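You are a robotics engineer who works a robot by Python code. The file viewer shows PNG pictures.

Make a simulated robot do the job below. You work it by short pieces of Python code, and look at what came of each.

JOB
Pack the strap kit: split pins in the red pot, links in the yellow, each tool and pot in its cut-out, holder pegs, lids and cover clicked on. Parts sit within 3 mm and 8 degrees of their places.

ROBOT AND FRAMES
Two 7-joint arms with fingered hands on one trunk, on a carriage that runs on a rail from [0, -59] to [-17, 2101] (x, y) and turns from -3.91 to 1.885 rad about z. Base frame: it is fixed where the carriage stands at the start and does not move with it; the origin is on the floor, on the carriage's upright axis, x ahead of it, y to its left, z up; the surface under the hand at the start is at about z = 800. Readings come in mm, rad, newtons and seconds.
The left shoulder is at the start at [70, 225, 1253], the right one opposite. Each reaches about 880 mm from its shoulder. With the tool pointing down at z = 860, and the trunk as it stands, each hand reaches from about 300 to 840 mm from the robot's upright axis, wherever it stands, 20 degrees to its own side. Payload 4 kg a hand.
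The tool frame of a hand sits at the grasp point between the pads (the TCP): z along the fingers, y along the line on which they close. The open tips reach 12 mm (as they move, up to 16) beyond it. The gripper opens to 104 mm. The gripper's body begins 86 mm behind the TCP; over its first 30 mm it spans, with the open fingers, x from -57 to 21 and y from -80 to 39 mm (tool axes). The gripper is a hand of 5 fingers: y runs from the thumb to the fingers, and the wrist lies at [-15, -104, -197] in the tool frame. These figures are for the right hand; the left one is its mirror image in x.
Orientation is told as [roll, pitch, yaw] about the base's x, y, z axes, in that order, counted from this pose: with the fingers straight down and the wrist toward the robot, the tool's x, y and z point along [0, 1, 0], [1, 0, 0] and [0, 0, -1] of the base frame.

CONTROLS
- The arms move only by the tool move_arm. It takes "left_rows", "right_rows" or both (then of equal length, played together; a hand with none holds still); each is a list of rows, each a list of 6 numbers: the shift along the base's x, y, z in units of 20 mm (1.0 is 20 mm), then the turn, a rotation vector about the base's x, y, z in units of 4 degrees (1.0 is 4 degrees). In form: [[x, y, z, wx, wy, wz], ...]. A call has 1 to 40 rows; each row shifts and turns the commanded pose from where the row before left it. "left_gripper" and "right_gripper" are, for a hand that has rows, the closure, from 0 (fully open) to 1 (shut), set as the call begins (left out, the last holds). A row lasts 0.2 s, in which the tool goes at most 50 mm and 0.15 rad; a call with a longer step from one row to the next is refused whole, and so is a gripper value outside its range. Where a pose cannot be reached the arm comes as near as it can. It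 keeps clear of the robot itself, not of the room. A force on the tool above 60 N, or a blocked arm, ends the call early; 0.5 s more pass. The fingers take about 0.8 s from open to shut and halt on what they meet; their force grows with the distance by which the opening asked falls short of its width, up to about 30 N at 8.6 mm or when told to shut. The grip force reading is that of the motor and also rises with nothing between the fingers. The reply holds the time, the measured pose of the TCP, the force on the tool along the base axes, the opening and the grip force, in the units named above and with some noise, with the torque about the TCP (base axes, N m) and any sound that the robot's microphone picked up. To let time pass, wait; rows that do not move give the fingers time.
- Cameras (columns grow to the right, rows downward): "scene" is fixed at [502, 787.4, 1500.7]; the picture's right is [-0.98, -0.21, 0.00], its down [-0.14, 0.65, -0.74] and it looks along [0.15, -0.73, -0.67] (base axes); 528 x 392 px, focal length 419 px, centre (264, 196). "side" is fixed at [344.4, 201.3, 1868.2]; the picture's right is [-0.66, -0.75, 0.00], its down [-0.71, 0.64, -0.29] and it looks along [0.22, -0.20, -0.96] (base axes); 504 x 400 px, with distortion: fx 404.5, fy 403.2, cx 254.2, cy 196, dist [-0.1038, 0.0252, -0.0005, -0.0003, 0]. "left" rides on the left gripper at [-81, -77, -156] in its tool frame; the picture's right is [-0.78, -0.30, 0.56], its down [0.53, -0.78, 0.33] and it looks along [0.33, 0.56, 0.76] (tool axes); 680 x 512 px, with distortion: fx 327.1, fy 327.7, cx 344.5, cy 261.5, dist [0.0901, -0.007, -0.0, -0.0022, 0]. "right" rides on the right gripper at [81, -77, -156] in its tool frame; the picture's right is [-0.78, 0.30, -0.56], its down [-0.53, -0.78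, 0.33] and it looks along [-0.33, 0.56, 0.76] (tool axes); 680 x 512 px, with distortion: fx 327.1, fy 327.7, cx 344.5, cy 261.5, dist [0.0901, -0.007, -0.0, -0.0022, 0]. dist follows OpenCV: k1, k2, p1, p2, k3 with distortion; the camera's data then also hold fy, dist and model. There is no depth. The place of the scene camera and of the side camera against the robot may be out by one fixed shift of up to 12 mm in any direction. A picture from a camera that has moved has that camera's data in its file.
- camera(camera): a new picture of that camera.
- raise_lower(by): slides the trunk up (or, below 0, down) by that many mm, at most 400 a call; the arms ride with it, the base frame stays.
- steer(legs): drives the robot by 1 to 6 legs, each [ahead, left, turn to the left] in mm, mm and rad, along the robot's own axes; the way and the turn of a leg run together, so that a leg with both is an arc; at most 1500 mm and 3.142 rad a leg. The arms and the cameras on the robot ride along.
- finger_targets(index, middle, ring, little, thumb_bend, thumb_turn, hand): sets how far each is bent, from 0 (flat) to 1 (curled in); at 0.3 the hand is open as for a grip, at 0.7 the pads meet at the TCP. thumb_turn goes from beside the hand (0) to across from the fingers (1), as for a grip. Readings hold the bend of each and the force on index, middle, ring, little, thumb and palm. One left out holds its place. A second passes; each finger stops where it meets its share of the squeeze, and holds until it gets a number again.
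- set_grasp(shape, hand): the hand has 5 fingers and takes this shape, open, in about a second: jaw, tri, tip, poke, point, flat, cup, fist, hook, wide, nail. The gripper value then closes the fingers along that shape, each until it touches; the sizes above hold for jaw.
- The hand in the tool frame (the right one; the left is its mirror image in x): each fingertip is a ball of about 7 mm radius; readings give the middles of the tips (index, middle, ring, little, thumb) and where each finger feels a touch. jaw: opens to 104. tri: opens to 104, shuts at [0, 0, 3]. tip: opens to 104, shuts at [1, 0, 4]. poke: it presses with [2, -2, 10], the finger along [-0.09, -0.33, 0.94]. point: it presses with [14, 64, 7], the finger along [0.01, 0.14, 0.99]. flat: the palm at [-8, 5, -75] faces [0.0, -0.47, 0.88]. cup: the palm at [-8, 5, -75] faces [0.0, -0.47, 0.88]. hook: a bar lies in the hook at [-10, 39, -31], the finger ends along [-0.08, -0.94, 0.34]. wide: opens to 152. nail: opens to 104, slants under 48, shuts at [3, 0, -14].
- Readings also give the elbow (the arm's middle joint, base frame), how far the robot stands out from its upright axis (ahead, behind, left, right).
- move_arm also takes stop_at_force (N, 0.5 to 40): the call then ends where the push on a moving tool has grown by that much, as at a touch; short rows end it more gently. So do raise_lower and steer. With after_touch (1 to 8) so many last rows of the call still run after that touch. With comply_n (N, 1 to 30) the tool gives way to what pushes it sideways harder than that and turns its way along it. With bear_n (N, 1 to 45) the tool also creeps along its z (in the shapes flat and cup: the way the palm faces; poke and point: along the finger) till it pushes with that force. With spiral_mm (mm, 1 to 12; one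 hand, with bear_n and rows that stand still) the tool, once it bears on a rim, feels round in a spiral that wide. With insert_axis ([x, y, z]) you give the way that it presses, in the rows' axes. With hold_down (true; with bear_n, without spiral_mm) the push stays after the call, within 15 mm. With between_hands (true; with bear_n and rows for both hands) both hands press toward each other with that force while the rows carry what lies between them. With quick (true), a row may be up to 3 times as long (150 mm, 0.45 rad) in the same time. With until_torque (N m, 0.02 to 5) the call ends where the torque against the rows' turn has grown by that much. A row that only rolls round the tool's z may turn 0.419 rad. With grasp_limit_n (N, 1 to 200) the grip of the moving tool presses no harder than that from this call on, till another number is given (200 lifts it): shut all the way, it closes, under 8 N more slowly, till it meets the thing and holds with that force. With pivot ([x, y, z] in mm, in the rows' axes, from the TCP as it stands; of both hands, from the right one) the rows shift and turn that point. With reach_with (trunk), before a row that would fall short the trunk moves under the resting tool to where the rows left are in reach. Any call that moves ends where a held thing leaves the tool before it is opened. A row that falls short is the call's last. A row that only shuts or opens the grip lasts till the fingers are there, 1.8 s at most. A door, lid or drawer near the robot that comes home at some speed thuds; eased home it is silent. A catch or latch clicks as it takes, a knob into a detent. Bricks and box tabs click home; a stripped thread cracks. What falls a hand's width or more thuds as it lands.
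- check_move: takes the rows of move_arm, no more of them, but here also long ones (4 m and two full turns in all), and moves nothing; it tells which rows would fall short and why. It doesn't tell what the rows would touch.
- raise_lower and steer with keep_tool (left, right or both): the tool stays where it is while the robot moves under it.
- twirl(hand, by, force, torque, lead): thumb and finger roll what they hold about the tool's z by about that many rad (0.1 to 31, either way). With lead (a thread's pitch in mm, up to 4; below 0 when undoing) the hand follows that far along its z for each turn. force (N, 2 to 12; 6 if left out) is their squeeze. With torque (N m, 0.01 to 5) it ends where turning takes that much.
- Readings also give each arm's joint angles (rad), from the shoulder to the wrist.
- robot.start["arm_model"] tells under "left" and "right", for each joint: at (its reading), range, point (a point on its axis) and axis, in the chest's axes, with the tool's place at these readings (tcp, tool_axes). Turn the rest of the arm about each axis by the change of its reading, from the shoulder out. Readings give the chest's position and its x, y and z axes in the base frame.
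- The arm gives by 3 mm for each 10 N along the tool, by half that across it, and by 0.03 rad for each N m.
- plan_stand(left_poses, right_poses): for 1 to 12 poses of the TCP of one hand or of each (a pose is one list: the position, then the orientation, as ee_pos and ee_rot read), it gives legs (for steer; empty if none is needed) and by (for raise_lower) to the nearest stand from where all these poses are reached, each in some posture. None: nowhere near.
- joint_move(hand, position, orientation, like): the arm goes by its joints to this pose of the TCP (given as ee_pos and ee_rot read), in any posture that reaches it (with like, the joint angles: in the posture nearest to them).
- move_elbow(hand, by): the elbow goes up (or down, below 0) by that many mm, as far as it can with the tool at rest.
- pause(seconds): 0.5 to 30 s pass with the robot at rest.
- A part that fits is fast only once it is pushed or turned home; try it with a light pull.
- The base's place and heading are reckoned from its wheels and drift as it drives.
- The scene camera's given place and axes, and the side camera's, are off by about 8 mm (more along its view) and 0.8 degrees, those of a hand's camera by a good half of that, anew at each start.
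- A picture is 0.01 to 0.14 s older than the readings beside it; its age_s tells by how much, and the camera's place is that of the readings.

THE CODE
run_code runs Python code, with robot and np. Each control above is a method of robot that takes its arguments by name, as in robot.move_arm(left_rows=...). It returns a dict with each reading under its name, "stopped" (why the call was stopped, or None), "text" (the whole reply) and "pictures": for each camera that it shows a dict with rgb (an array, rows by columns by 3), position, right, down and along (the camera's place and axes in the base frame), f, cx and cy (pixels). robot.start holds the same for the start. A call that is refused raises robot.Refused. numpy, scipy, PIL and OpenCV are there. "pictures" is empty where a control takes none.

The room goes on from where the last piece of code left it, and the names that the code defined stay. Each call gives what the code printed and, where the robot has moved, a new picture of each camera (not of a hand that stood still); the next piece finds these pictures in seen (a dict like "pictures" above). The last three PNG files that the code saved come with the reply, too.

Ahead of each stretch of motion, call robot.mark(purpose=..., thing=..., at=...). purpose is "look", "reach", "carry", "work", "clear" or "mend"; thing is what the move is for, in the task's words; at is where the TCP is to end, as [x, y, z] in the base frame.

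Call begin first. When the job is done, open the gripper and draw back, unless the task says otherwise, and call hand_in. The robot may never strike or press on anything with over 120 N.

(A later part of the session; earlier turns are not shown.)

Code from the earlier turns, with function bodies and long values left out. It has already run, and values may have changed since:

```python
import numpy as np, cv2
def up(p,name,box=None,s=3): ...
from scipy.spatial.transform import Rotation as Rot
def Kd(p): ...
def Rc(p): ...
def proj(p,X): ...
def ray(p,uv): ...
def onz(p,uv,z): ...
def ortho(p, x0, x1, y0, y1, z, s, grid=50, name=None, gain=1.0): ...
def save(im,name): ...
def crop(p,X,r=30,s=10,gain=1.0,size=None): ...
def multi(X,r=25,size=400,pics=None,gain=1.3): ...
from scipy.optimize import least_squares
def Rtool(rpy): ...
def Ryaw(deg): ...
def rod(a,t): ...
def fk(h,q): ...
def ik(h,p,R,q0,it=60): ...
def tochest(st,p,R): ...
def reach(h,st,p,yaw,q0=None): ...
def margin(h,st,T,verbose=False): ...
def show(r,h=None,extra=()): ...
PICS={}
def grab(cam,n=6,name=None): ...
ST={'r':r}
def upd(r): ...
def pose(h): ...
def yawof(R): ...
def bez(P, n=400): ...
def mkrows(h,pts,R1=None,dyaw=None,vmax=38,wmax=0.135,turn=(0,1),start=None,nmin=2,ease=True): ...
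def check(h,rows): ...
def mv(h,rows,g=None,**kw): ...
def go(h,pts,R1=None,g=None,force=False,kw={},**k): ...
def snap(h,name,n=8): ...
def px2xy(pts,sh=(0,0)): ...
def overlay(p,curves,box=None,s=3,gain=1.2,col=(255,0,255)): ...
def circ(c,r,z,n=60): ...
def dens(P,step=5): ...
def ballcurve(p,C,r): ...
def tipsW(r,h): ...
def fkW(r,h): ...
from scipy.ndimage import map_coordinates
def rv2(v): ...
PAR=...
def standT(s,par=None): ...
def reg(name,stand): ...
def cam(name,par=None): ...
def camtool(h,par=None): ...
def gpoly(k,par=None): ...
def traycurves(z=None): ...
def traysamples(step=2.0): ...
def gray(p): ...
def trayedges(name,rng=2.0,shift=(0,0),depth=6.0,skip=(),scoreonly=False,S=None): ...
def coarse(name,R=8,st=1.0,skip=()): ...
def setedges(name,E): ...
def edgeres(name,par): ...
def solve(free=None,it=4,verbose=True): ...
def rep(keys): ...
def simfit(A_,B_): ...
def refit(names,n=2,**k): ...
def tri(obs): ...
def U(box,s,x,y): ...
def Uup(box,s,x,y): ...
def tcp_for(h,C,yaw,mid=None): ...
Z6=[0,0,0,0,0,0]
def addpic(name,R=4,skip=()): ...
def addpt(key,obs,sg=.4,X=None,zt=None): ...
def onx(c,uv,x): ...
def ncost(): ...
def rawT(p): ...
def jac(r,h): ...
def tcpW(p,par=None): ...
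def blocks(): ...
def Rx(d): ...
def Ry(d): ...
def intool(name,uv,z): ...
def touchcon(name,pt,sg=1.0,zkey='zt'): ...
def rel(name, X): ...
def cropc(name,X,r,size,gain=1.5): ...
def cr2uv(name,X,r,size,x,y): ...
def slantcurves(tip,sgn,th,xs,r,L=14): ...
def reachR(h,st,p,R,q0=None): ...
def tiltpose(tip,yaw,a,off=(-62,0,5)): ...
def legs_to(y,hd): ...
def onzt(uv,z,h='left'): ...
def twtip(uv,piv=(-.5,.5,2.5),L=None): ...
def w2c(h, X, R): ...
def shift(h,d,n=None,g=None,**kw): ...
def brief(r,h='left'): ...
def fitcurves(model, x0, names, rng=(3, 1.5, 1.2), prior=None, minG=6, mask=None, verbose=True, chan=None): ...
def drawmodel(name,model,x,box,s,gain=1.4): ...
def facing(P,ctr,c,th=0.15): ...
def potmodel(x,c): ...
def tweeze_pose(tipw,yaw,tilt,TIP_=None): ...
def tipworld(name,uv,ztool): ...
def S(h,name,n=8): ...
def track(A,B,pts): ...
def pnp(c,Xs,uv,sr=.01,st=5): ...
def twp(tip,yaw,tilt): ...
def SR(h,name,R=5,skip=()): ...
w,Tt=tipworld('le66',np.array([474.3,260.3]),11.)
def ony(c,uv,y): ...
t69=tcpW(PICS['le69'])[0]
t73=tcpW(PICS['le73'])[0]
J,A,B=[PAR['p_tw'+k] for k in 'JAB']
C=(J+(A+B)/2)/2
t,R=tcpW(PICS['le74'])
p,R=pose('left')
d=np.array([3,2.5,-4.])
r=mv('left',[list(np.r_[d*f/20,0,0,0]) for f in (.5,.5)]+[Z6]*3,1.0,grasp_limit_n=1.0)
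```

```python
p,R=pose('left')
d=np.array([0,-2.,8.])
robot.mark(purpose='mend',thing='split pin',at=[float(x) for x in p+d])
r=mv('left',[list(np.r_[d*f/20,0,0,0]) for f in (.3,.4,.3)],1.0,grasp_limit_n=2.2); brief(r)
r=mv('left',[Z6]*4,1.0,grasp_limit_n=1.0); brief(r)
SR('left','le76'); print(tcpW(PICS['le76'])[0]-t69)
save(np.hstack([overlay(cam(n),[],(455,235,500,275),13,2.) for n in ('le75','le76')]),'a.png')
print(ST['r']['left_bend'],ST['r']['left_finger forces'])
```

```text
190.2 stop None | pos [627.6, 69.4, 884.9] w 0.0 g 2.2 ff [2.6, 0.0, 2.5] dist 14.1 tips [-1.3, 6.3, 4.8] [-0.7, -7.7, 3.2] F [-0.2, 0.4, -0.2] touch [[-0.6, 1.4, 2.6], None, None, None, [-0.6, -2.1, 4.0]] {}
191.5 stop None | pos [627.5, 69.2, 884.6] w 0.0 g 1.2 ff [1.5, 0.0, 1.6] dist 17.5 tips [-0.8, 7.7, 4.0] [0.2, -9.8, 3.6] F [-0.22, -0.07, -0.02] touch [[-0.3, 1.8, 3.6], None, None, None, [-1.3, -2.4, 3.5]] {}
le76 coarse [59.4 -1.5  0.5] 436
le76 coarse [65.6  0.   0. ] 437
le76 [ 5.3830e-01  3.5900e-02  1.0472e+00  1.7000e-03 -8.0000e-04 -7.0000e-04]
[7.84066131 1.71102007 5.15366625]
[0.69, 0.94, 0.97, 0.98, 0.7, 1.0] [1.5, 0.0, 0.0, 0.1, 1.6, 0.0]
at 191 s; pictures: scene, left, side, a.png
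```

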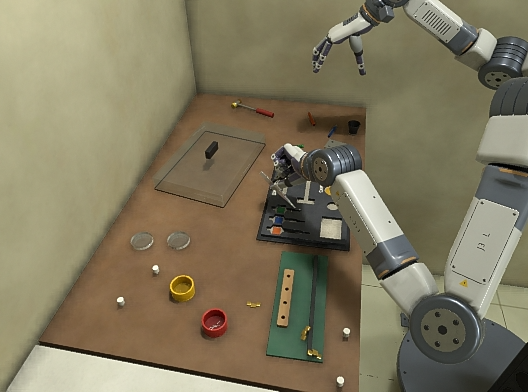

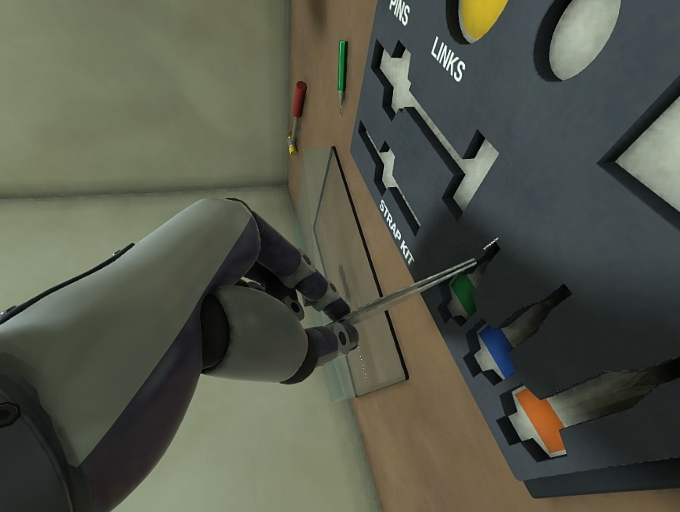

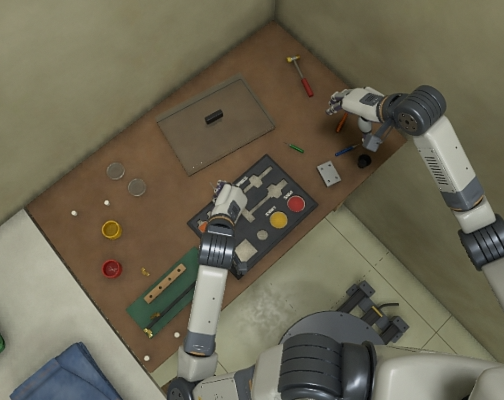

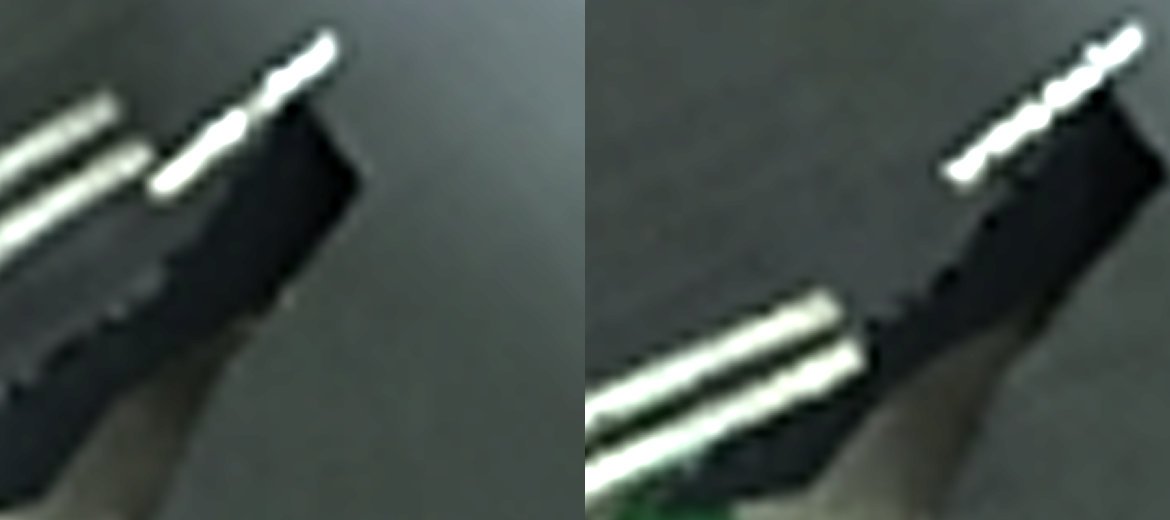

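```python
def pinline(n,x0=563,x1=577):
    # centre line of the bright pin, seen in the plane y=72.6
    c=cam(n); out=[]
    for x in np.arange(x0,x1,1.):
        zs=np.arange(815,826,.1); uv=proj(c,np.c_[np.full(len(zs),x),np.full(len(zs),72.6),zs])
        g=map_coordinates(c['rgb'].astype(float).mean(2),[uv[:,1],uv[:,0]],order=1); w=np.clip(g-np.median(g)-.35*(g.max()-np.median(g)),0,None)
        out.append((x,round((w*zs).sum()/w.sum(),1) if g.max()-np.median(g)>25 else None))
    return out
for n in ('le66','le68','le73','le74','le76'): print(n,PICS[n]['r']['t'],pinline(n))
def side(n,s=24):
    c=cam(n); xs=np.arange(555,585,1/s); zs=np.arange(828,810,-1/s); X_,Z_=np.meshgrid(xs,zs)
    uv=proj(c,np.stack([X_,np.full_like(X_,72.6),Z_],-1)).astype(np.float32)
    im=np.clip(cv2.remap(c['rgb'],uv[...,0],uv[...,1],cv2.INTER_CUBIC)*1.6,0,255).astype(np.uint8)
    cv2.line(im,(0,10*s),(im.shape[1],10*s),(255,0,255),1)
    for x in range(555,585,5): cv2.putText(im,str(x),((x-555)*s,12),0,.4,(0,255,255),1); cv2.line(im,((x-555)*s,10*s-4),((x-555)*s,10*s+4),(0,255,255),1)
    return im
save(np.vstack([np.hstack([side(n,20) for n in ('le66','le73')]),np.hstack([side(n,20) for n in ('le74','le76')])]),'a.png')
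```

```text
le66 165.7 [(np.float64(563.0), None), (np.float64(564.0), None), (np.float64(565.0), None), (np.float64(566.0), None), (np.float64(567.0), np.float64(818.5)), (np.float64(568.0), np.float64(818.2)), (np.float64(569.0), np.float64(818.5)), (np.float64(570.0), np.float64(818.9)), (np.float64(571.0), np.float64(819.2)), (np.float64(572.0), np.float64(819.1)), (np.float64(573.0), np.float64(819.5)), (np.float64(574.0), np.float64(819.1)), (np.float64(575.0), None), (np.float64(576.0), None)]
le68 166.7 [(np.float64(563.0), None), (np.float64(564.0), None), (np.float64(565.0), None), (np.float64(566.0), None), (np.float64(567.0), np.float64(818.0)), (np.float64(568.0), np.float64(818.3)), (np.float64(569.0), np.float64(818.4)), (np.float64(570.0), np.float64(818.7)), (np.float64(571.0), np.float64(819.1)), (np.float64(572.0), np.float64(819.4)), (np.float64(573.0), np.float64(819.6)), (np.float64(574.0), np.float64(819.2)), (np.float64(575.0), None), (np.float64(576.0), np.float64(821.8))]
le73 182.0 [(np.float64(563.0), None), (np.float64(564.0), np.float64(818.8)), (np.float64(565.0), np.float64(818.4)), (np.float64(566.0), np.float64(818.7)), (np.float64(567.0), np.float64(819.0)), (np.float64(568.0), np.float64(819.4)), (np.float64(569.0), np.float64(819.7)), (np.float64(570.0), np.float64(820.2)), (np.float64(571.0), np.float64(820.3)), (np.float64(572.0), np.float64(820.7)), (np.float64(573.0), np.float64(820.6)), (np.float64(574.0), None), (np.float64(575.0), None), (np.float64(576.0), None)]
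le74 183.3 [(np.float64(563.0), None), (np.float64(564.0), None), (np.float64(565.0), np.float64(818.4)), (np.float64(566.0), np.float64(818.5)), (np.float64(567.0), np.float64(818.6)), (np.float64(568.0), np.float64(818.9)), (np.float64(569.0), np.float64(819.9)), (np.float64(570.0), np.float64(820.4)), (np.float64(571.0), np.float64(822.6)), (np.float64(572.0), np.float64(822.5)), (np.float64(573.0), np.float64(822.5)), (np.float64(574.0), np.float64(825.8)), (np.float64(575.0), None), (np.float64(576.0), None)]
le76 191.5 [(np.float64(563.0), None), (np.float64(564.0), np.float64(818.9)), (np.float64(565.0), np.float64(818.4)), (np.float64(566.0), np.float64(818.5)), (np.float64(567.0), np.float64(819.0)), (np.float64(568.0), np.float64(819.3)), (np.float64(569.0), np.float64(819.9)), (np.float64(570.0), np.float64(820.2)), (np.float64(571.0), np.float64(820.6)), (np.float64(572.0), np.float64(821.2)), (np.float64(573.0), np.float64(820.5)), (np.float64(574.0), None), (np.float64(575.0), None), (np.float64(576.0), None)]
at 191 s; pictures: a.png
```

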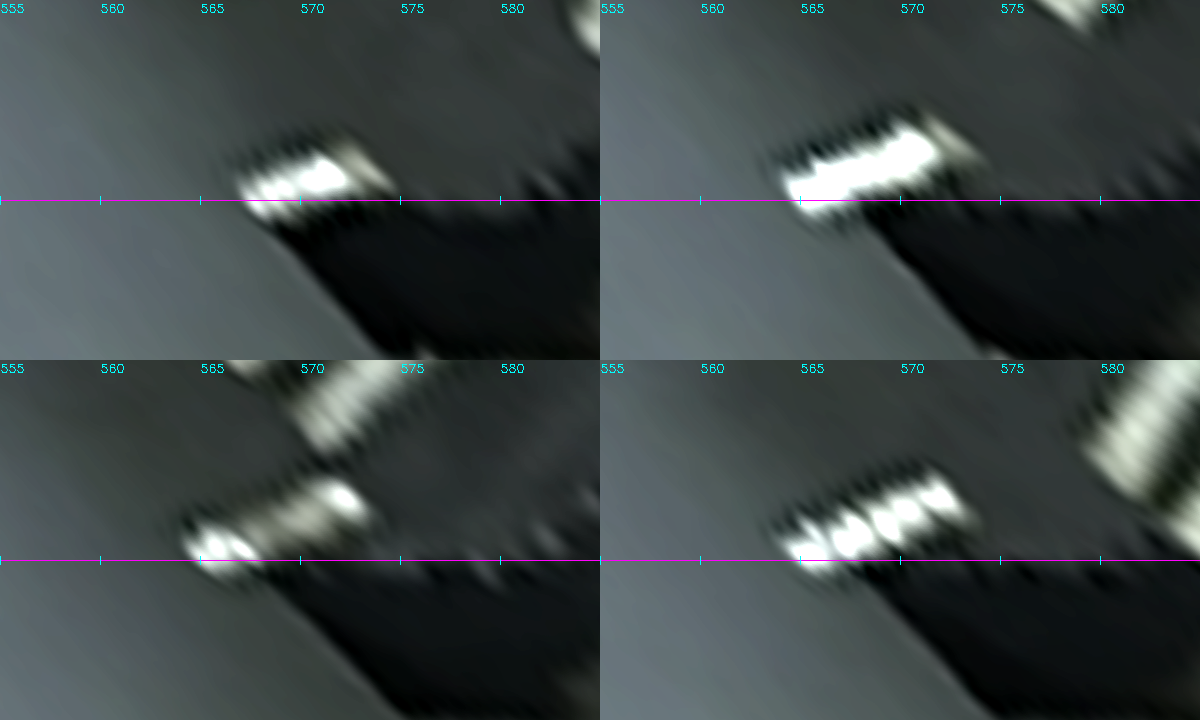

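```python
bx=(455,235)
print(intool('le68',[U(bx,13,222,278),U(bx,13,270,365)],818.6))
uvm=(U(bx,13,822-585,305)+U(bx,13,852-585,355))/2; print(uvm)
w,Tt=tipworld('le76',uvm,11.3); print(w,Tt)
d=(np.array([570.3,72.65,822.6])-w)@standT('s2')[0]; print(d)
p,R=pose('left')
robot.mark(purpose='mend',thing='split pin',at=[float(x) for x in p+d])
r=mv('left',[list(np.r_[d[:2]*.5/20,0,0,0,0]),list(np.r_[d[:2]*.5/20,d[2]*.3/20,0,0,0]),[0,0,d[2]*.7/20,0,0,0]]); brief(r)
SR('left','le77')
w,Tt=tipworld('le77',uvm,11.3); print(w)
save(overlay(cam('le77'),[[uvm],np.array([[564.7,72.5,818.1],[572.6,72.7,821.3]])],(458,242,494,276),24,1.3),'a.png')
```

```text
(array([[-81.7,  -3.1,  10.2],
       [-81.4,  -7.1,  10.5]]), array([[579.6,  71.1, 818.6],
       [579.9,  75.1, 818.6]]))
[474.38461538 260.38461538]
Traceback (most recent call last):
  File "code125", line 4, in <module>
    w,Tt=tipworld('le76',uvm,11.3); print(w,Tt)
         ~~~~~~~~^^^^^^^^^^^^^^^^^
  File "code75", line 8, in tipworld
    t,R=tcpW(PICS[name]); X=onzt(uv,ztool); return t+R@X,X
                            ~~~~^^^^^^^^^^
  File "code54", line 3, in onzt
    def onzt(uv,z,h='left'): return onz(camtool(h),uv,z)
                                        ~~~~~~~^^^
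  File "code17", line 40, in camtool
    m=(par or PAR)['m_'+h]; q=dict(A[h]); q['position']=NOM[h][0]+m[:3]; q['right'],q['down'],q['along']=(rv2(m[3:])@NOM[h][1].T).T; return q
                                   ~^^^
IndexError: only integers, slices (`:`), ellipsis (`...`), numpy.newaxis (`None`) and integer or boolean arrays are valid indices
at 191 s; pictures: none, as the robot has not moved
```

```python
import dis,types
def gl(code):
    s={i.argval for i in dis.get_instructions(code) if i.opname in('LOAD_GLOBAL','LOAD_NAME')}
    for k in code.co_consts:
        if isinstance(k,types.CodeType): s|=gl(k)
    return s
G_=globals()
use={}
for k,f in list(G_.items()):
    if isinstance(f,types.FunctionType) and f.__globals__ is G_:
        for nme in gl(f.__code__):
            if nme in G_ and not isinstance(G_[nme],(types.ModuleType,types.FunctionType,type)): use.setdefault(nme,[]).append(k)
print({k:(type(G_[k]).__name__,v[:4]) for k,v in use.items()})
A={'left':PICS['le0'],'right':PICS['ri0']}
print(onzt(np.array([474.3,260.3]),11.))
```

```text
{'PICS': ('dict', ['grab', 'reg', 'cam', 'gray']), 'robot': ('Robot', ['grab', 'show', 'check', 'mv']), 'PIXOFF': ('float32', ['ortho']), 'A': ('ndarray', ['multi', 'camtool']), 'R0': ('ndarray', ['Rtool']), 'MD': ('dict', ['fk', 'ik', 'reach', 'margin']), 'ST': ('dict', ['upd', 'pose', 'tcp_for', 'legs_to']), 'LOG': ('list', ['upd', 'snap']), 'PAR': ('dict', ['traycurves', 'standT', 'reg', 'tcpW']), 'CIRC': ('dict', ['traycurves', 'traysamples', 'edgeres', '_blocks']), 'POLY': ('dict', ['traycurves', 'traysamples']), 'STAND_C': ('dict', ['standT']), 'PRI': ('dict', ['reg', 'solve', 'addpt', 'ncost']), 'NOM': ('dict', ['reg', 'cam', 'camtool', 'blocks']), 'EDG': ('dict', ['setedges', 'edgeres', '_blocks']), 'PSG': ('dict',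 ['edgeres']), 'SD': ('dict', ['solve', 'rep', 'f']), 'PTS': ('dict', ['addpt', '_blocks']), 'XTRA': ('dict', ['addpt', '_blocks', 'touchcon']), 'names': ('list', ['ncost']), 'SRC': ('dict', ['rawT']), 'BALL': ('dict', ['_blocks']), 'LEN': ('float', ['twtip']), 'CUR': ('dict', ['w2c', 'S']), 'TIP': ('ndarray', ['tweeze_pose', 'twp'])}
[-81.5555315   -5.21678057  11.        ]
at 191 s; pictures: none, as the robot has not moved
```

```python
w,Tt=tipworld('le76',uvm,11.2); print(w,Tt)
d=(np.array([570.3,72.65,822.6])-w)@standT('s2')[0]; print(d)
p,R=pose('left')
robot.mark(purpose='mend',thing='split pin',at=[float(x) for x in p+d])
r=mv('left',[list(np.r_[d[:2]*.5/20,0,0,0,0]),list(np.r_[d[:2]*.5/20,d[2]*.3/20,0,0,0]),[0,0,d[2]*.7/20,0,0,0]]); brief(r)
SR('left','le77')
w,Tt=tipworld('le77',uvm,11.2); print(w)
save(overlay(cam('le77'),[[uvm],np.array([[564.7,72.5,818.1],[572.6,72.7,821.3]])],(458,242,494,276),24,1.3),'a.png')
```

```text
[580.98297968  73.53679892 822.22645924] [-81.56099915  -5.18980409  11.2       ]
[-10.68397236  -0.87475807   0.37354076]
192.2 stop None | pos [616.5, 68.5, 887.2] w 0.0 g 0.8 ff [1.7, 0.0, 1.9] dist 15.6 tips [-0.8, 7.7, 4.0] [0.0, -7.9, 3.2] F [0.1, -0.2, -0.9] touch [[-1.3, 2.1, 3.7], None, None, None, [-0.1, -1.7, 4.3]] {}
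le77 coarse [68.7 -0.5 -0.5] 492
le77 coarse [70.9  0.   0. ] 492
le77 [ 0.0191  0.1139  0.2891  0.0017 -0.0006 -0.001 ]
[569.53632547  72.18774109 822.45269541]
at 192 s; pictures: scene, left, side, a.png
```

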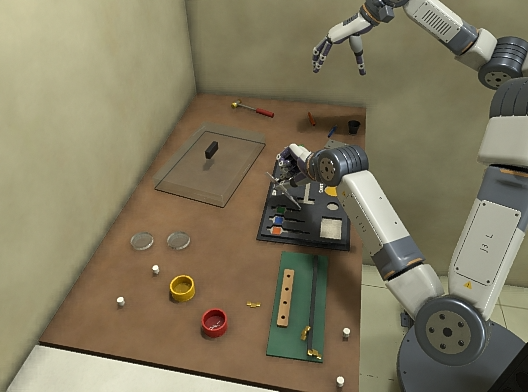

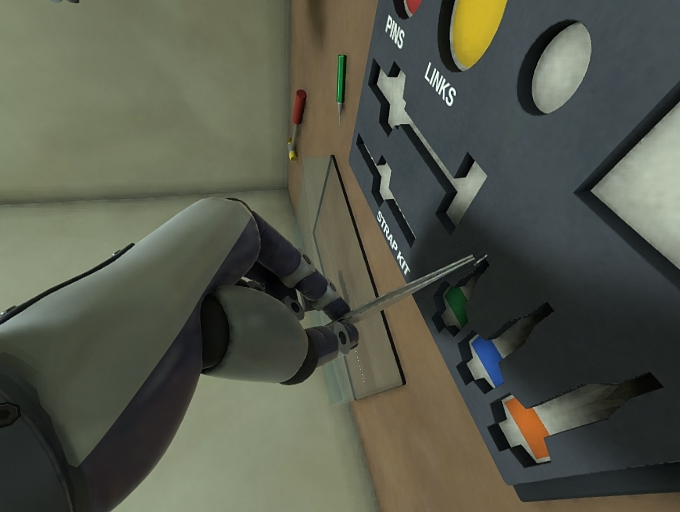

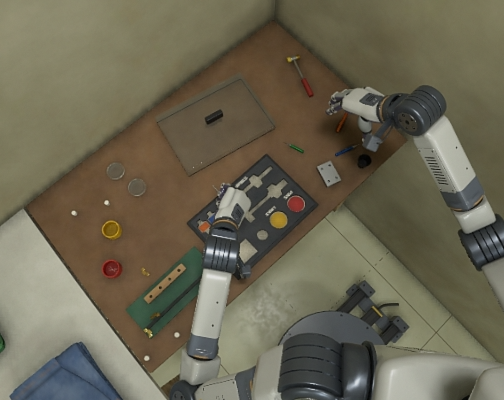

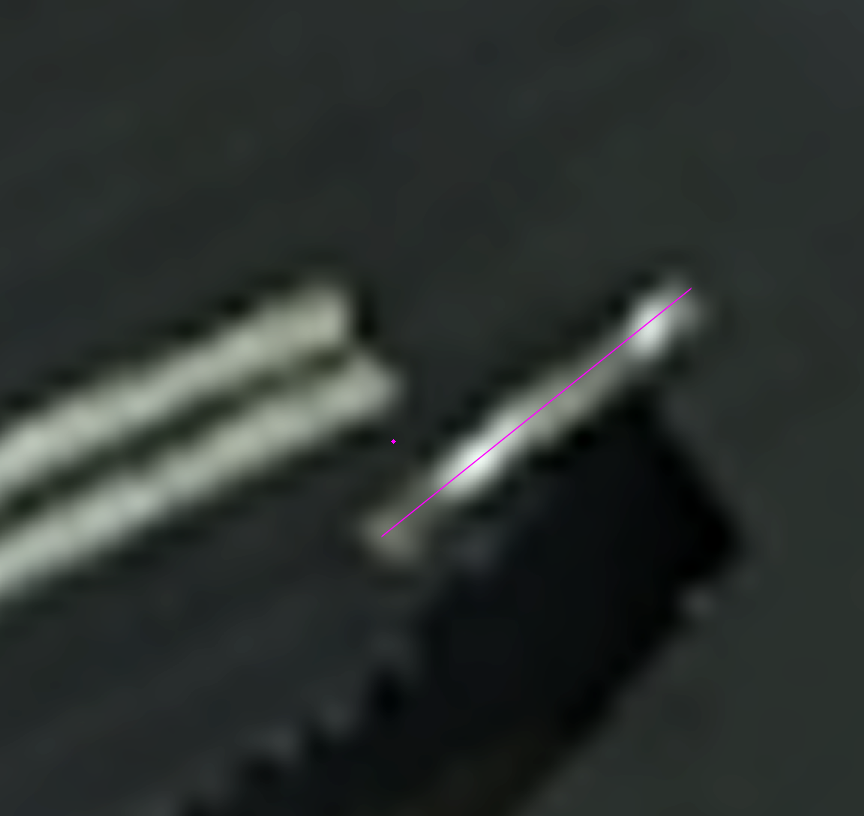

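```python
for n in ['le%d'%i for i in range(3,16)]:
    r_=PICS[n]['r']; print(n,r_['t'],r_['left_shape'],r_['left_gripper_width'],r_['left_ee_pos'],r_['left_fingertips'][0],r_['left_fingertips'][4],r_['left_finger forces'])
b=(310,280,410,370)
save(np.vstack([np.hstack([overlay(cam(n),[],b,4.4,1.6) for n in L_]) for L_ in (('le6','le7','le8'),('le9','le10','le11'),('le12','le13','le14'))]),'a.png')
```

```text
le3 15.6 nail 12.9 [680.4, 217.9, 793.3] [-2.7, 13.1, -13.7] [-3.1, -13.9, -14.9] [0.0, 0.0, 0.1, 0.1, 0.0, 0.0]
le4 20.7 nail 0.2 [681.1, 217.1, 823.7] [-4.0, 3.4, -14.0] [-2.6, -6.8, -15.6] [0.0, 0.0, 0.0, 0.0, 0.0, 0.0]
le5 21.5 nail 0.2 [681.0, 217.2, 823.7] [-4.0, 3.4, -14.0] [-2.3, -7.0, -15.0] [0.0, 0.0, 0.0, 0.1, 0.0, 0.1]
le6 24.6 nail 23.7 [683.4, 214.2, 799.6] [-2.1, 18.9, -12.8] [-3.7, -19.7, -15.1] [0.0, 0.0, 0.0, 0.0, 0.0, 0.1]
le7 27.3 nail 20.6 [681.4, 211.1, 791.9] [-3.1, 18.3, -13.8] [-2.0, -17.4, -15.5] [0.3, 0.0, 0.1, 0.0, 3.5, 0.2]
le8 28.7 nail 12.3 [680.4, 209.9, 792.8] [-3.8, 12.8, -14.9] [-3.2, -14.0, -15.6] [1.1, 0.0, 0.0, 0.1, 2.6, 0.1]
le9 29.6 nail 6.7 [680.2, 211.2, 793.6] [-4.4, 8.3, -16.1] [-3.4, -10.7, -15.5] [0.0, 0.0, 0.1, 0.0, 0.0, 0.0]
le10 32.0 nail 12.4 [728.9, 251.7, 796.8] [-3.3, 13.8, -14.1] [-2.1, -14.4, -15.6] [0.0, 0.0, 0.0, 0.0, 0.0, 0.0]
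le11 33.6 nail 12.2 [732.2, 247.7, 792.1] [-3.1, 12.3, -14.2] [-3.1, -12.7, -14.9] [2.7, 0.0, 0.0, 0.1, 7.1, 0.0]
le12 35.0 nail 0.0 [731.7, 247.2, 792.4] [-3.2, 5.6, -14.5] [-3.0, -6.4, -15.4] [0.0, 0.1, 0.0, 0.1, 0.1, 0.0]
le13 36.5 nail 0.0 [731.5, 247.4, 818.6] [-4.1, 2.8, -13.9] [-2.2, -6.0, -16.4] [0.1, 0.0, 0.0, 0.0, 0.1, 0.1]
le14 40.3 nail 0.0 [732.6, 250.1, 818.3] [-4.1, 2.8, -13.9] [-2.2, -6.0, -16.4] [0.0, 0.1, 0.0, 0.0, 0.0, 0.1]
le15 43.5 tip 89.4 [669.8, -3.8, 866.0] [0.7, 57.0, 1.3] [0.2, -55.3, 2.2] [0.0, 0.0, 0.1, 0.0, 0.1, 0.0]
at 192 s; pictures: a.png
```

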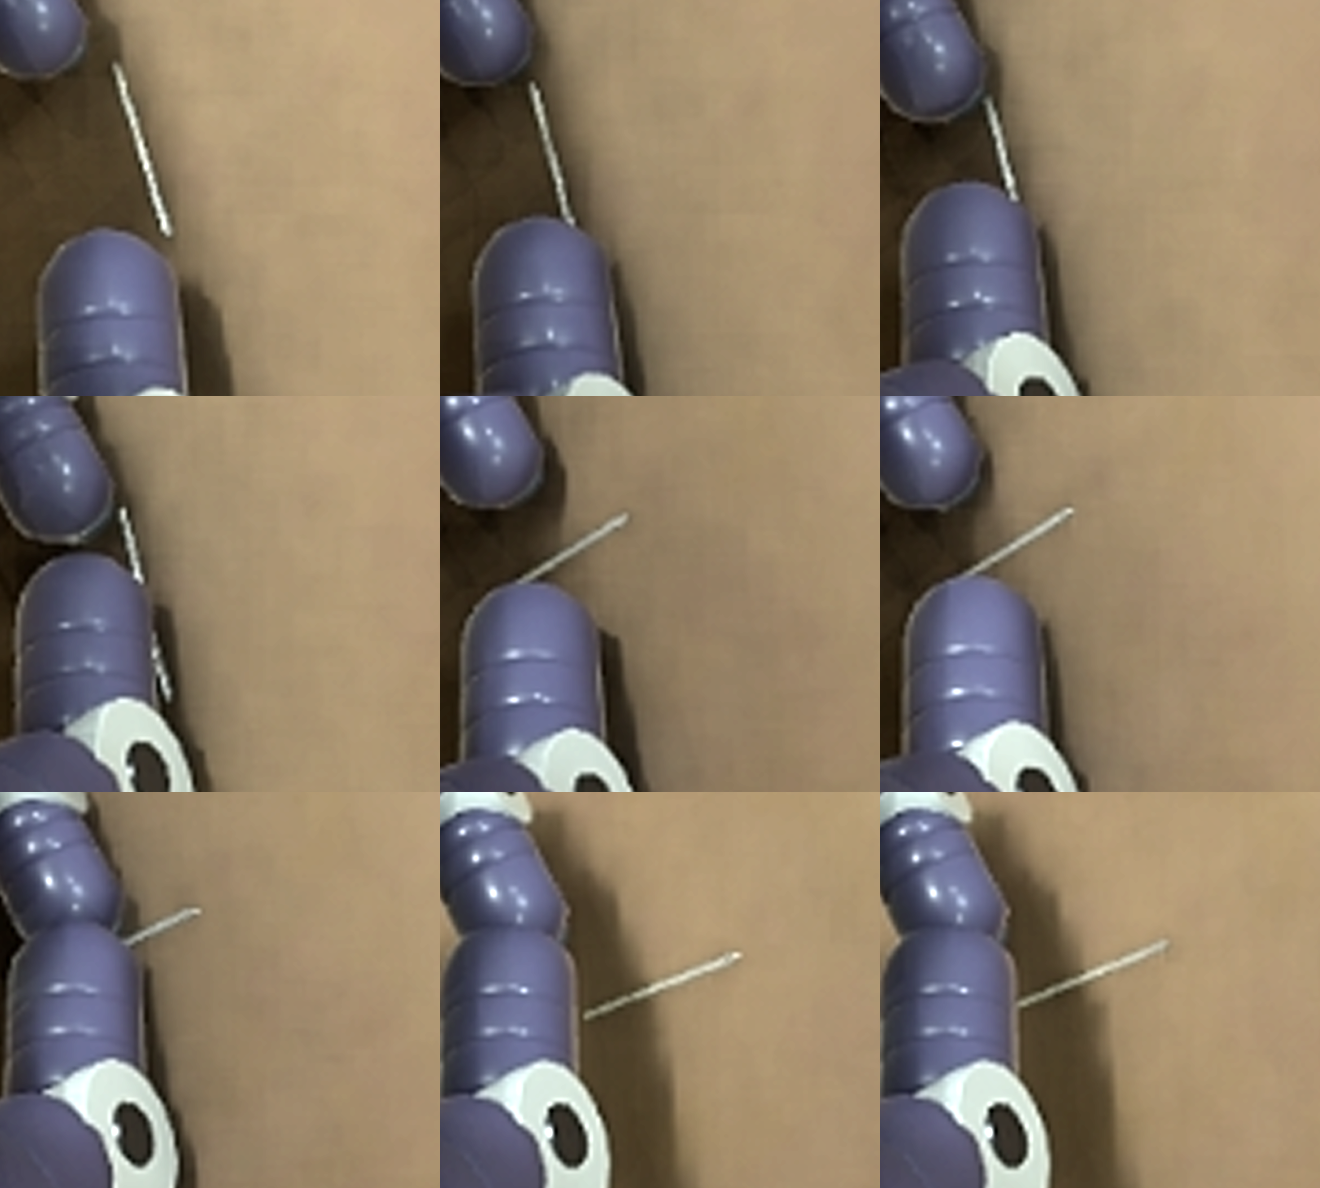

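```python
tw=gpoly('tw'); eA=(tw[0]+tw[11])/2; eB=(tw[5]+tw[6])/2; sdir=(eA-eB)/np.linalg.norm(eA-eB); print(eA,eB,sdir)
Gt=np.array([-.5,-.2,3.7]); TIP=np.array([-81.6,-4.8,9.5])
def twplace(Tw,inc):
    want=np.r_[sdir*np.cos(np.radians(inc)),-np.sin(np.radians(inc))]; v=(TIP-Gt)/np.linalg.norm(TIP-Gt)
    s=least_squares(lambda x:Ryaw(x[0])@Ry(x[1])@v-want,[-178,9]); Rw=Ryaw(s.x[0])@Ry(s.x[1])
    return np.array(Tw)-Rw@TIP,Rw,s.x
Xw,Rw,ang=twplace(np.r_[eA-sdir*4,826],13); print(Xw,ang)
X,Rr=w2c('left',Xw,Rw)
p,R=pose('left')
rows=mkrows('left',[p+[3,0,18],(p+X)/2+[5,0,28],X+[0,0,18],X],Rr,dyaw=ang[0]+88,vmax=30,wmax=.125,turn=(.08,.92)); print(len(rows),check('left',rows))
# height of points along the way
def sim(h,rows,pts):
    P,Rk=pose(h); out=[]
    for r_ in rows:
        P=P+np.array(r_[:3])*20; Rk=Rot.from_rotvec(np.radians(np.array(r_[3:])*4)).as_matrix()@Rk; out.append([P+Rk@np.array(q) for q in pts])
    return np.array(out)
print(sim('left',rows,[TIP,[44,2,6],[-81,-77,-156]]).round().astype(int).reshape(len(rows),-1))
```

```text
[616.20527786  22.85097619] [ 620.46875108 -105.18907707] [-0.03327952  0.99944608]
[618.77262318 -60.39091044 848.05213797] [-174.7695111     8.93051627]
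16 every row is in reach
left fingertips at the last pose, as now bent (base frame): [[608.0, -61.0, 839.0], [619.0, -62.0, 893.0], [624.0, -77.0, 903.0], [626.0, -86.0, 911.0], [623.0, -61.0, 840.0]]
[[ 568   69  835  654   65  926  449  138  952]
 [ 566   66  839  656   53  927  460  146  961]
 [ 565   62  841  657   39  925  474  152  968]
 [ 565   59  843  657   25  922  490  157  975]
 [ 565   56  844  656   10  918  508  160  980]
 [ 567   54  844  655   -4  914  527  160  985]
 [ 569   51  845  653  -17  909  546  157  989]
 [ 572   48  845  650  -31  904  566  152  993]
 [ 576   46  845  646  -44  899  587  144  996]
 [ 581   42  844  642  -56  893  606  133  998]
 [ 587   39  843  637  -68  887  625  119 1000]
 [ 593   34  842  632  -79  880  643  104 1001]
 [ 600   29  841  627  -89  873  660   85 1002]
 [ 608   24  838  621  -98  865  674   66 1001]
 [ 613   19  833  617 -105  856  684   50  997]
 [ 613   19  823  617 -105  846  683   50  987]]
at 192 s; pictures: scene, side
```

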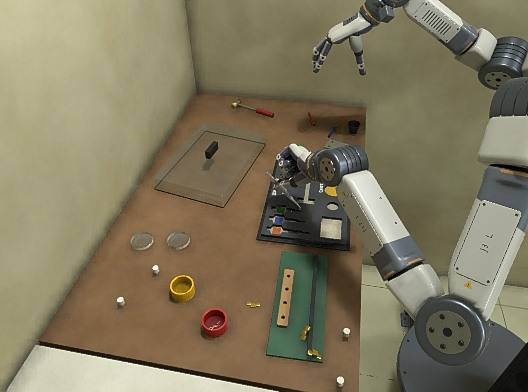

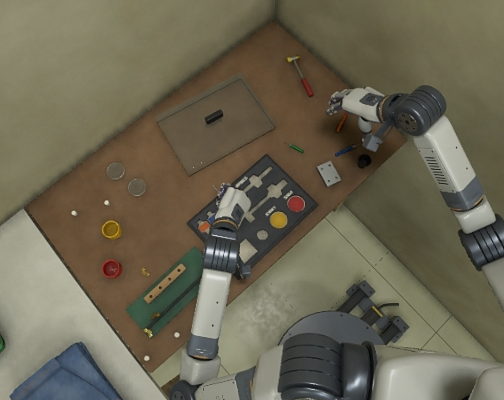

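```python
robot.mark(purpose='carry',thing='tweezers',at=[float(x) for x in X])
r=mv('left',rows,1.0,grasp_limit_n=2.5); brief(r)
SR('left','le78')
save(overlay(cam('le78'),traycurves(),(300,170,540,400),4.5,1.5),'a.png')
```

```text
195.9 stop None | pos [614.1, -61.1, 842.0] w 0.0 g 2.5 ff [2.4, 0.0, 2.6] dist 14.7 tips [-1.3, 6.7, 4.8] [-0.2, -7.9, 3.3] F [0.0, -0.2, 0.1] touch [[-0.6, 2.1, 4.1], None, None, None, [-0.9, -0.8, 3.9]] {}
le78 coarse [86.2 -2.  -0.5] 499
le78 coarse [88.6  0.   0. ] 498
le78 [ 2.2735e+00  2.3780e-01 -1.1220e-01  4.0000e-04  2.3000e-03 -3.9000e-03]
at 196 s; pictures: scene, left, side, a.png
```

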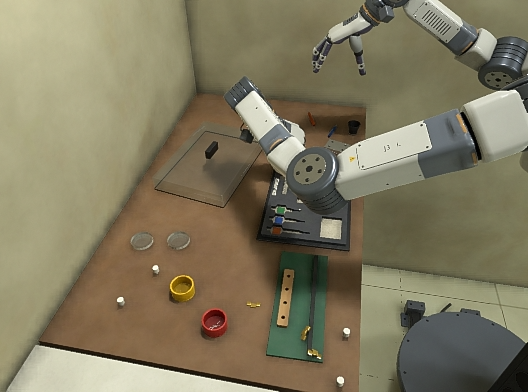

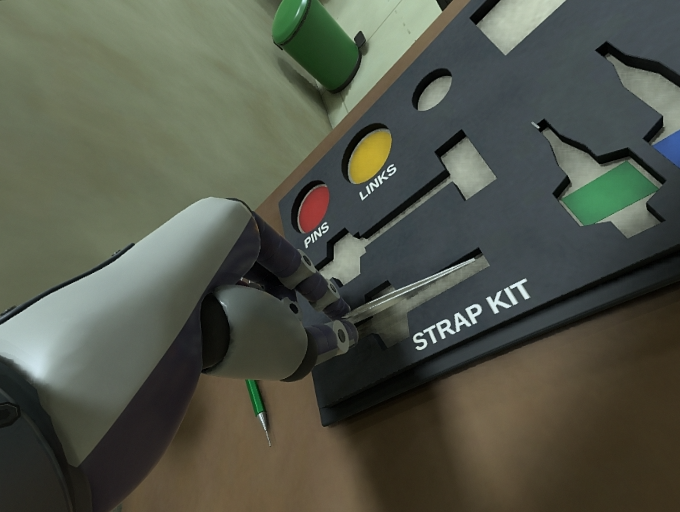

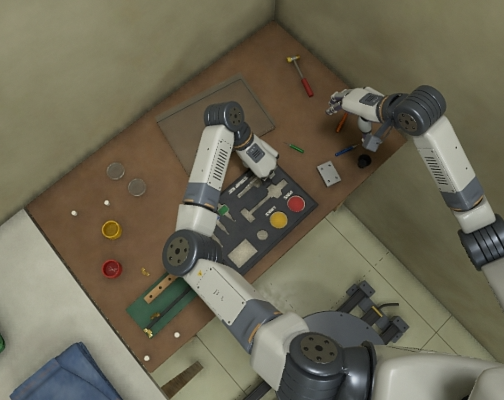

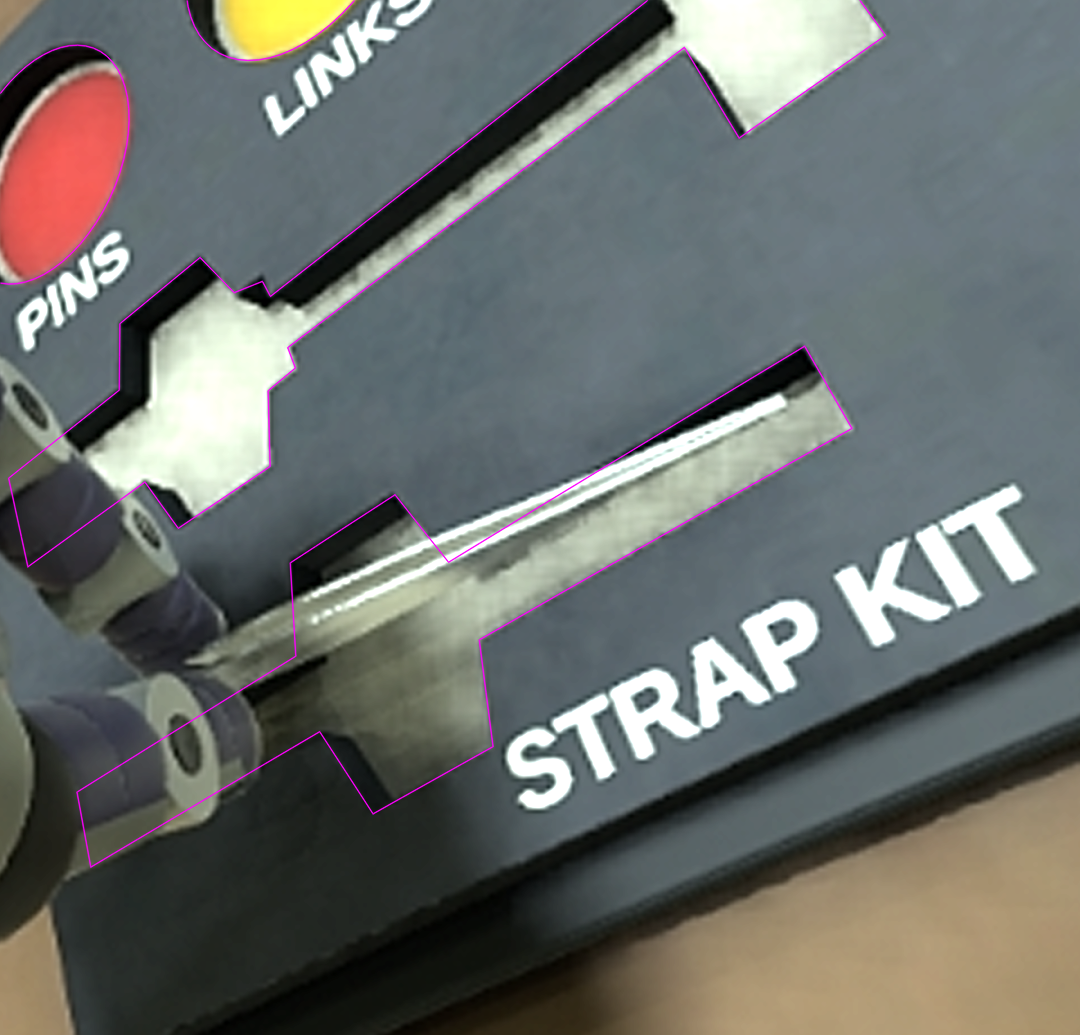

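```python
t,R=tcpW(PICS['le78']); nrm=np.array([sdir[1],-sdir[0]])
def slotc(P): return np.array([(P[:2]-eA)@sdir,(P[:2]-eA)@nrm,P[2]]).round(1)
for z in (8,10,12):
    w,Tt=tipworld('le78',np.array([474,259.3]),z); print(z,Tt.round(1),slotc(w))
f=np.array(ST['r']['left_fingertips']); print('grip',slotc(t+R@Gt),'balls',slotc(t+R@f[0]),slotc(t+R@f[4]),'nail',slotc(t+R@np.array([-.5,0,12.2])))
save(cropc('le78',np.array([568,72.6,819.]),20,700,1.5),'a.png')
```

```text
8 [-81.8  -6.    8. ] [ -3.5   2.2 825.2]
10 [-81.7  -5.1  10. ] [ -3.9   1.3 823.2]
12 [-81.7  -4.2  12. ] [-4.300e+00  4.000e-01  8.213e+02]
grip [-8.340e+01  7.000e-01  8.417e+02] balls [-83.2  -6.2 840.5] [-83.3   8.4 842.1] nail [-8.470e+01  6.000e-01  8.333e+02]
at 196 s; pictures: a.png
```

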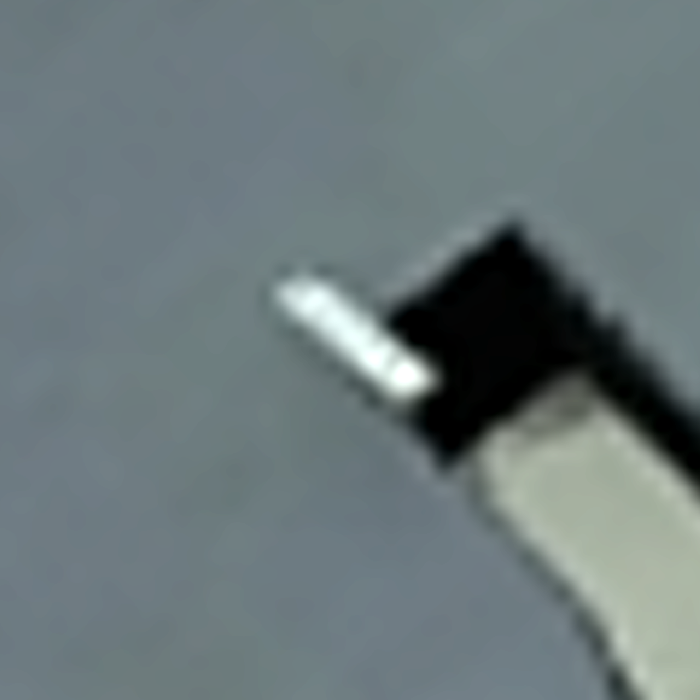

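```python
Rz=standT('s2')[0]
d1=np.r_[-nrm*1.0+sdir*1.0,-8]@Rz; d2=np.r_[sdir*1.2,-5.8]@Rz
p,R=pose('left')
robot.mark(purpose='carry',thing='tweezers',at=[float(x) for x in p+d1+d2])
r=mv('left',[list(np.r_[d/20,0,0,0]) for d in (d1*.5,d1*.5,d2*.6,d2*.4)]); brief(r)
SR('left','le79'); t,R=tcpW(PICS['le79']); print('grip',slotc(t+R@Gt),'nail',slotc(t+R@np.array([-.5,0,12.2])))
save(overlay(cam('le79'),traycurves(),(300,200,520,380),5,1.7),'a.png')
```

```text
197.1 stop None | pos [615.7, -58.4, 830.3] w 0.0 g 2.6 ff [2.6, 0.0, 2.5] dist 14.7 tips [-1.3, 6.7, 4.8] [-0.2, -7.9, 3.3] F [0.1, 0.1, -0.5] touch [[-1.5, 2.7, 4.3], None, None, None, [-0.7, -0.5, 3.5]] {}
le79 coarse [78.7 -1.5 -0.5] 461
le79 coarse [78.9  0.   0. ] 462
le79 [ 1.1214e+00  3.6220e-01 -1.7220e-01  7.0000e-04  2.0000e-03 -3.5000e-03]
grip [-80.    1.1 829.2] nail [-81.3   1.  820.8]
at 202 s; pictures: scene, left, side, a.png
```

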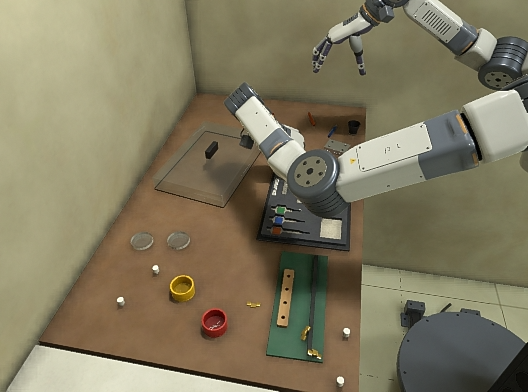

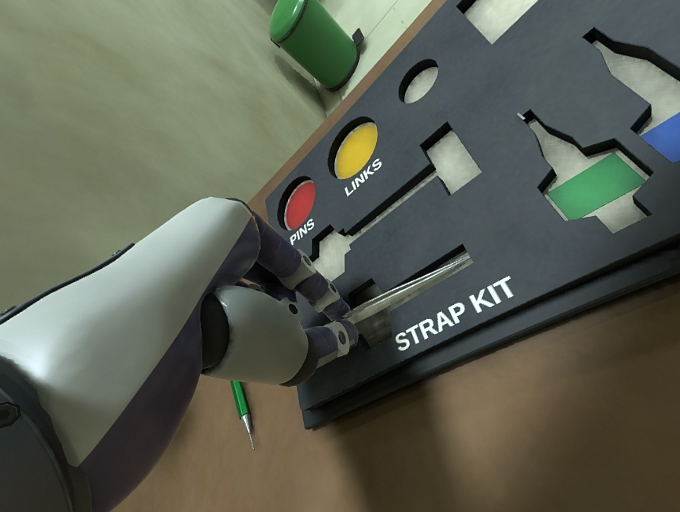

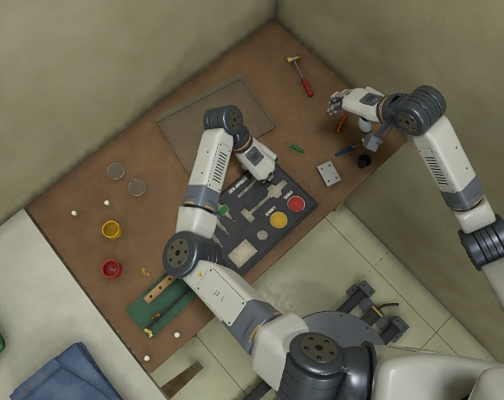

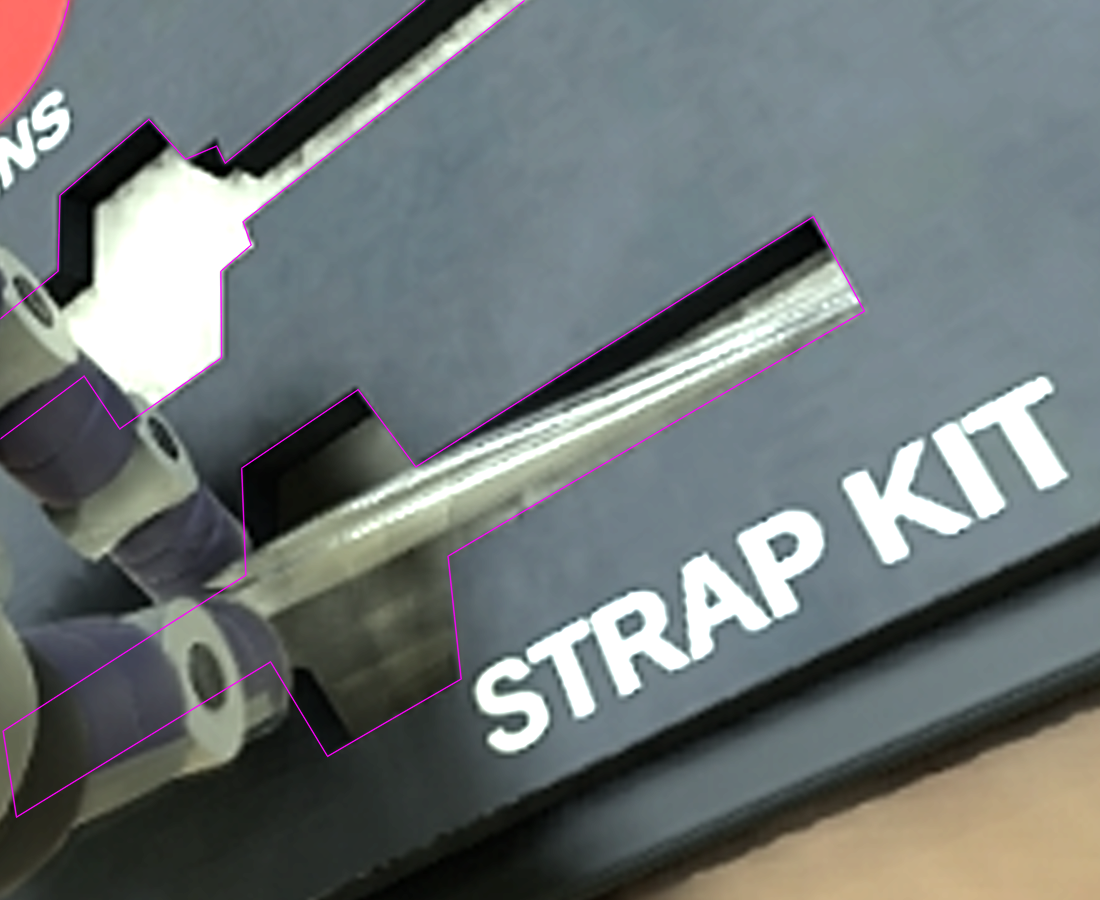

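```python
p,R=pose('left')
d=np.r_[-nrm*.8,-1.8]@Rz
robot.mark(purpose='clear',thing='tweezers',at=[float(x) for x in p+d])
r=mv('left',[list(np.r_[d/20,0,0,0])]); brief(r)
r=mv('left',[Z6]*2,.92); brief(r)
S('left','le80',4); PAR['n_le80']=PAR['n_le79'].copy()
save(overlay(cam('le80'),[],(300,200,520,380),5,1.7),'a.png')
```

```text
203.4 stop None | pos [614.3, -57.6, 828.3] w 0.0 g 2.5 ff [5.0, 0.0, 3.0] dist 14.4 tips [-1.4, 6.3, 4.6] [0.2, -7.9, 3.0] F [0.9, -0.5, 1.7] touch [[-1.5, 3.8, 6.5], None, None, None, [-0.4, -1.6, 4.0]] {}
205.5 stop None | pos [614.3, -57.7, 827.9] w 10.8 g 0.1 ff [1.2, 0.0, 1.1] dist 22.9 tips [-1.0, 11.3, 3.9] [0.6, -11.5, 3.9] F [0.35, 0.36, 2.28] touch [[-3.9, 11.6, 11.6], None, None, None, [-4.4, -15.1, 12.1]] {}
at 205 s; pictures: scene, left, side, a.png
```

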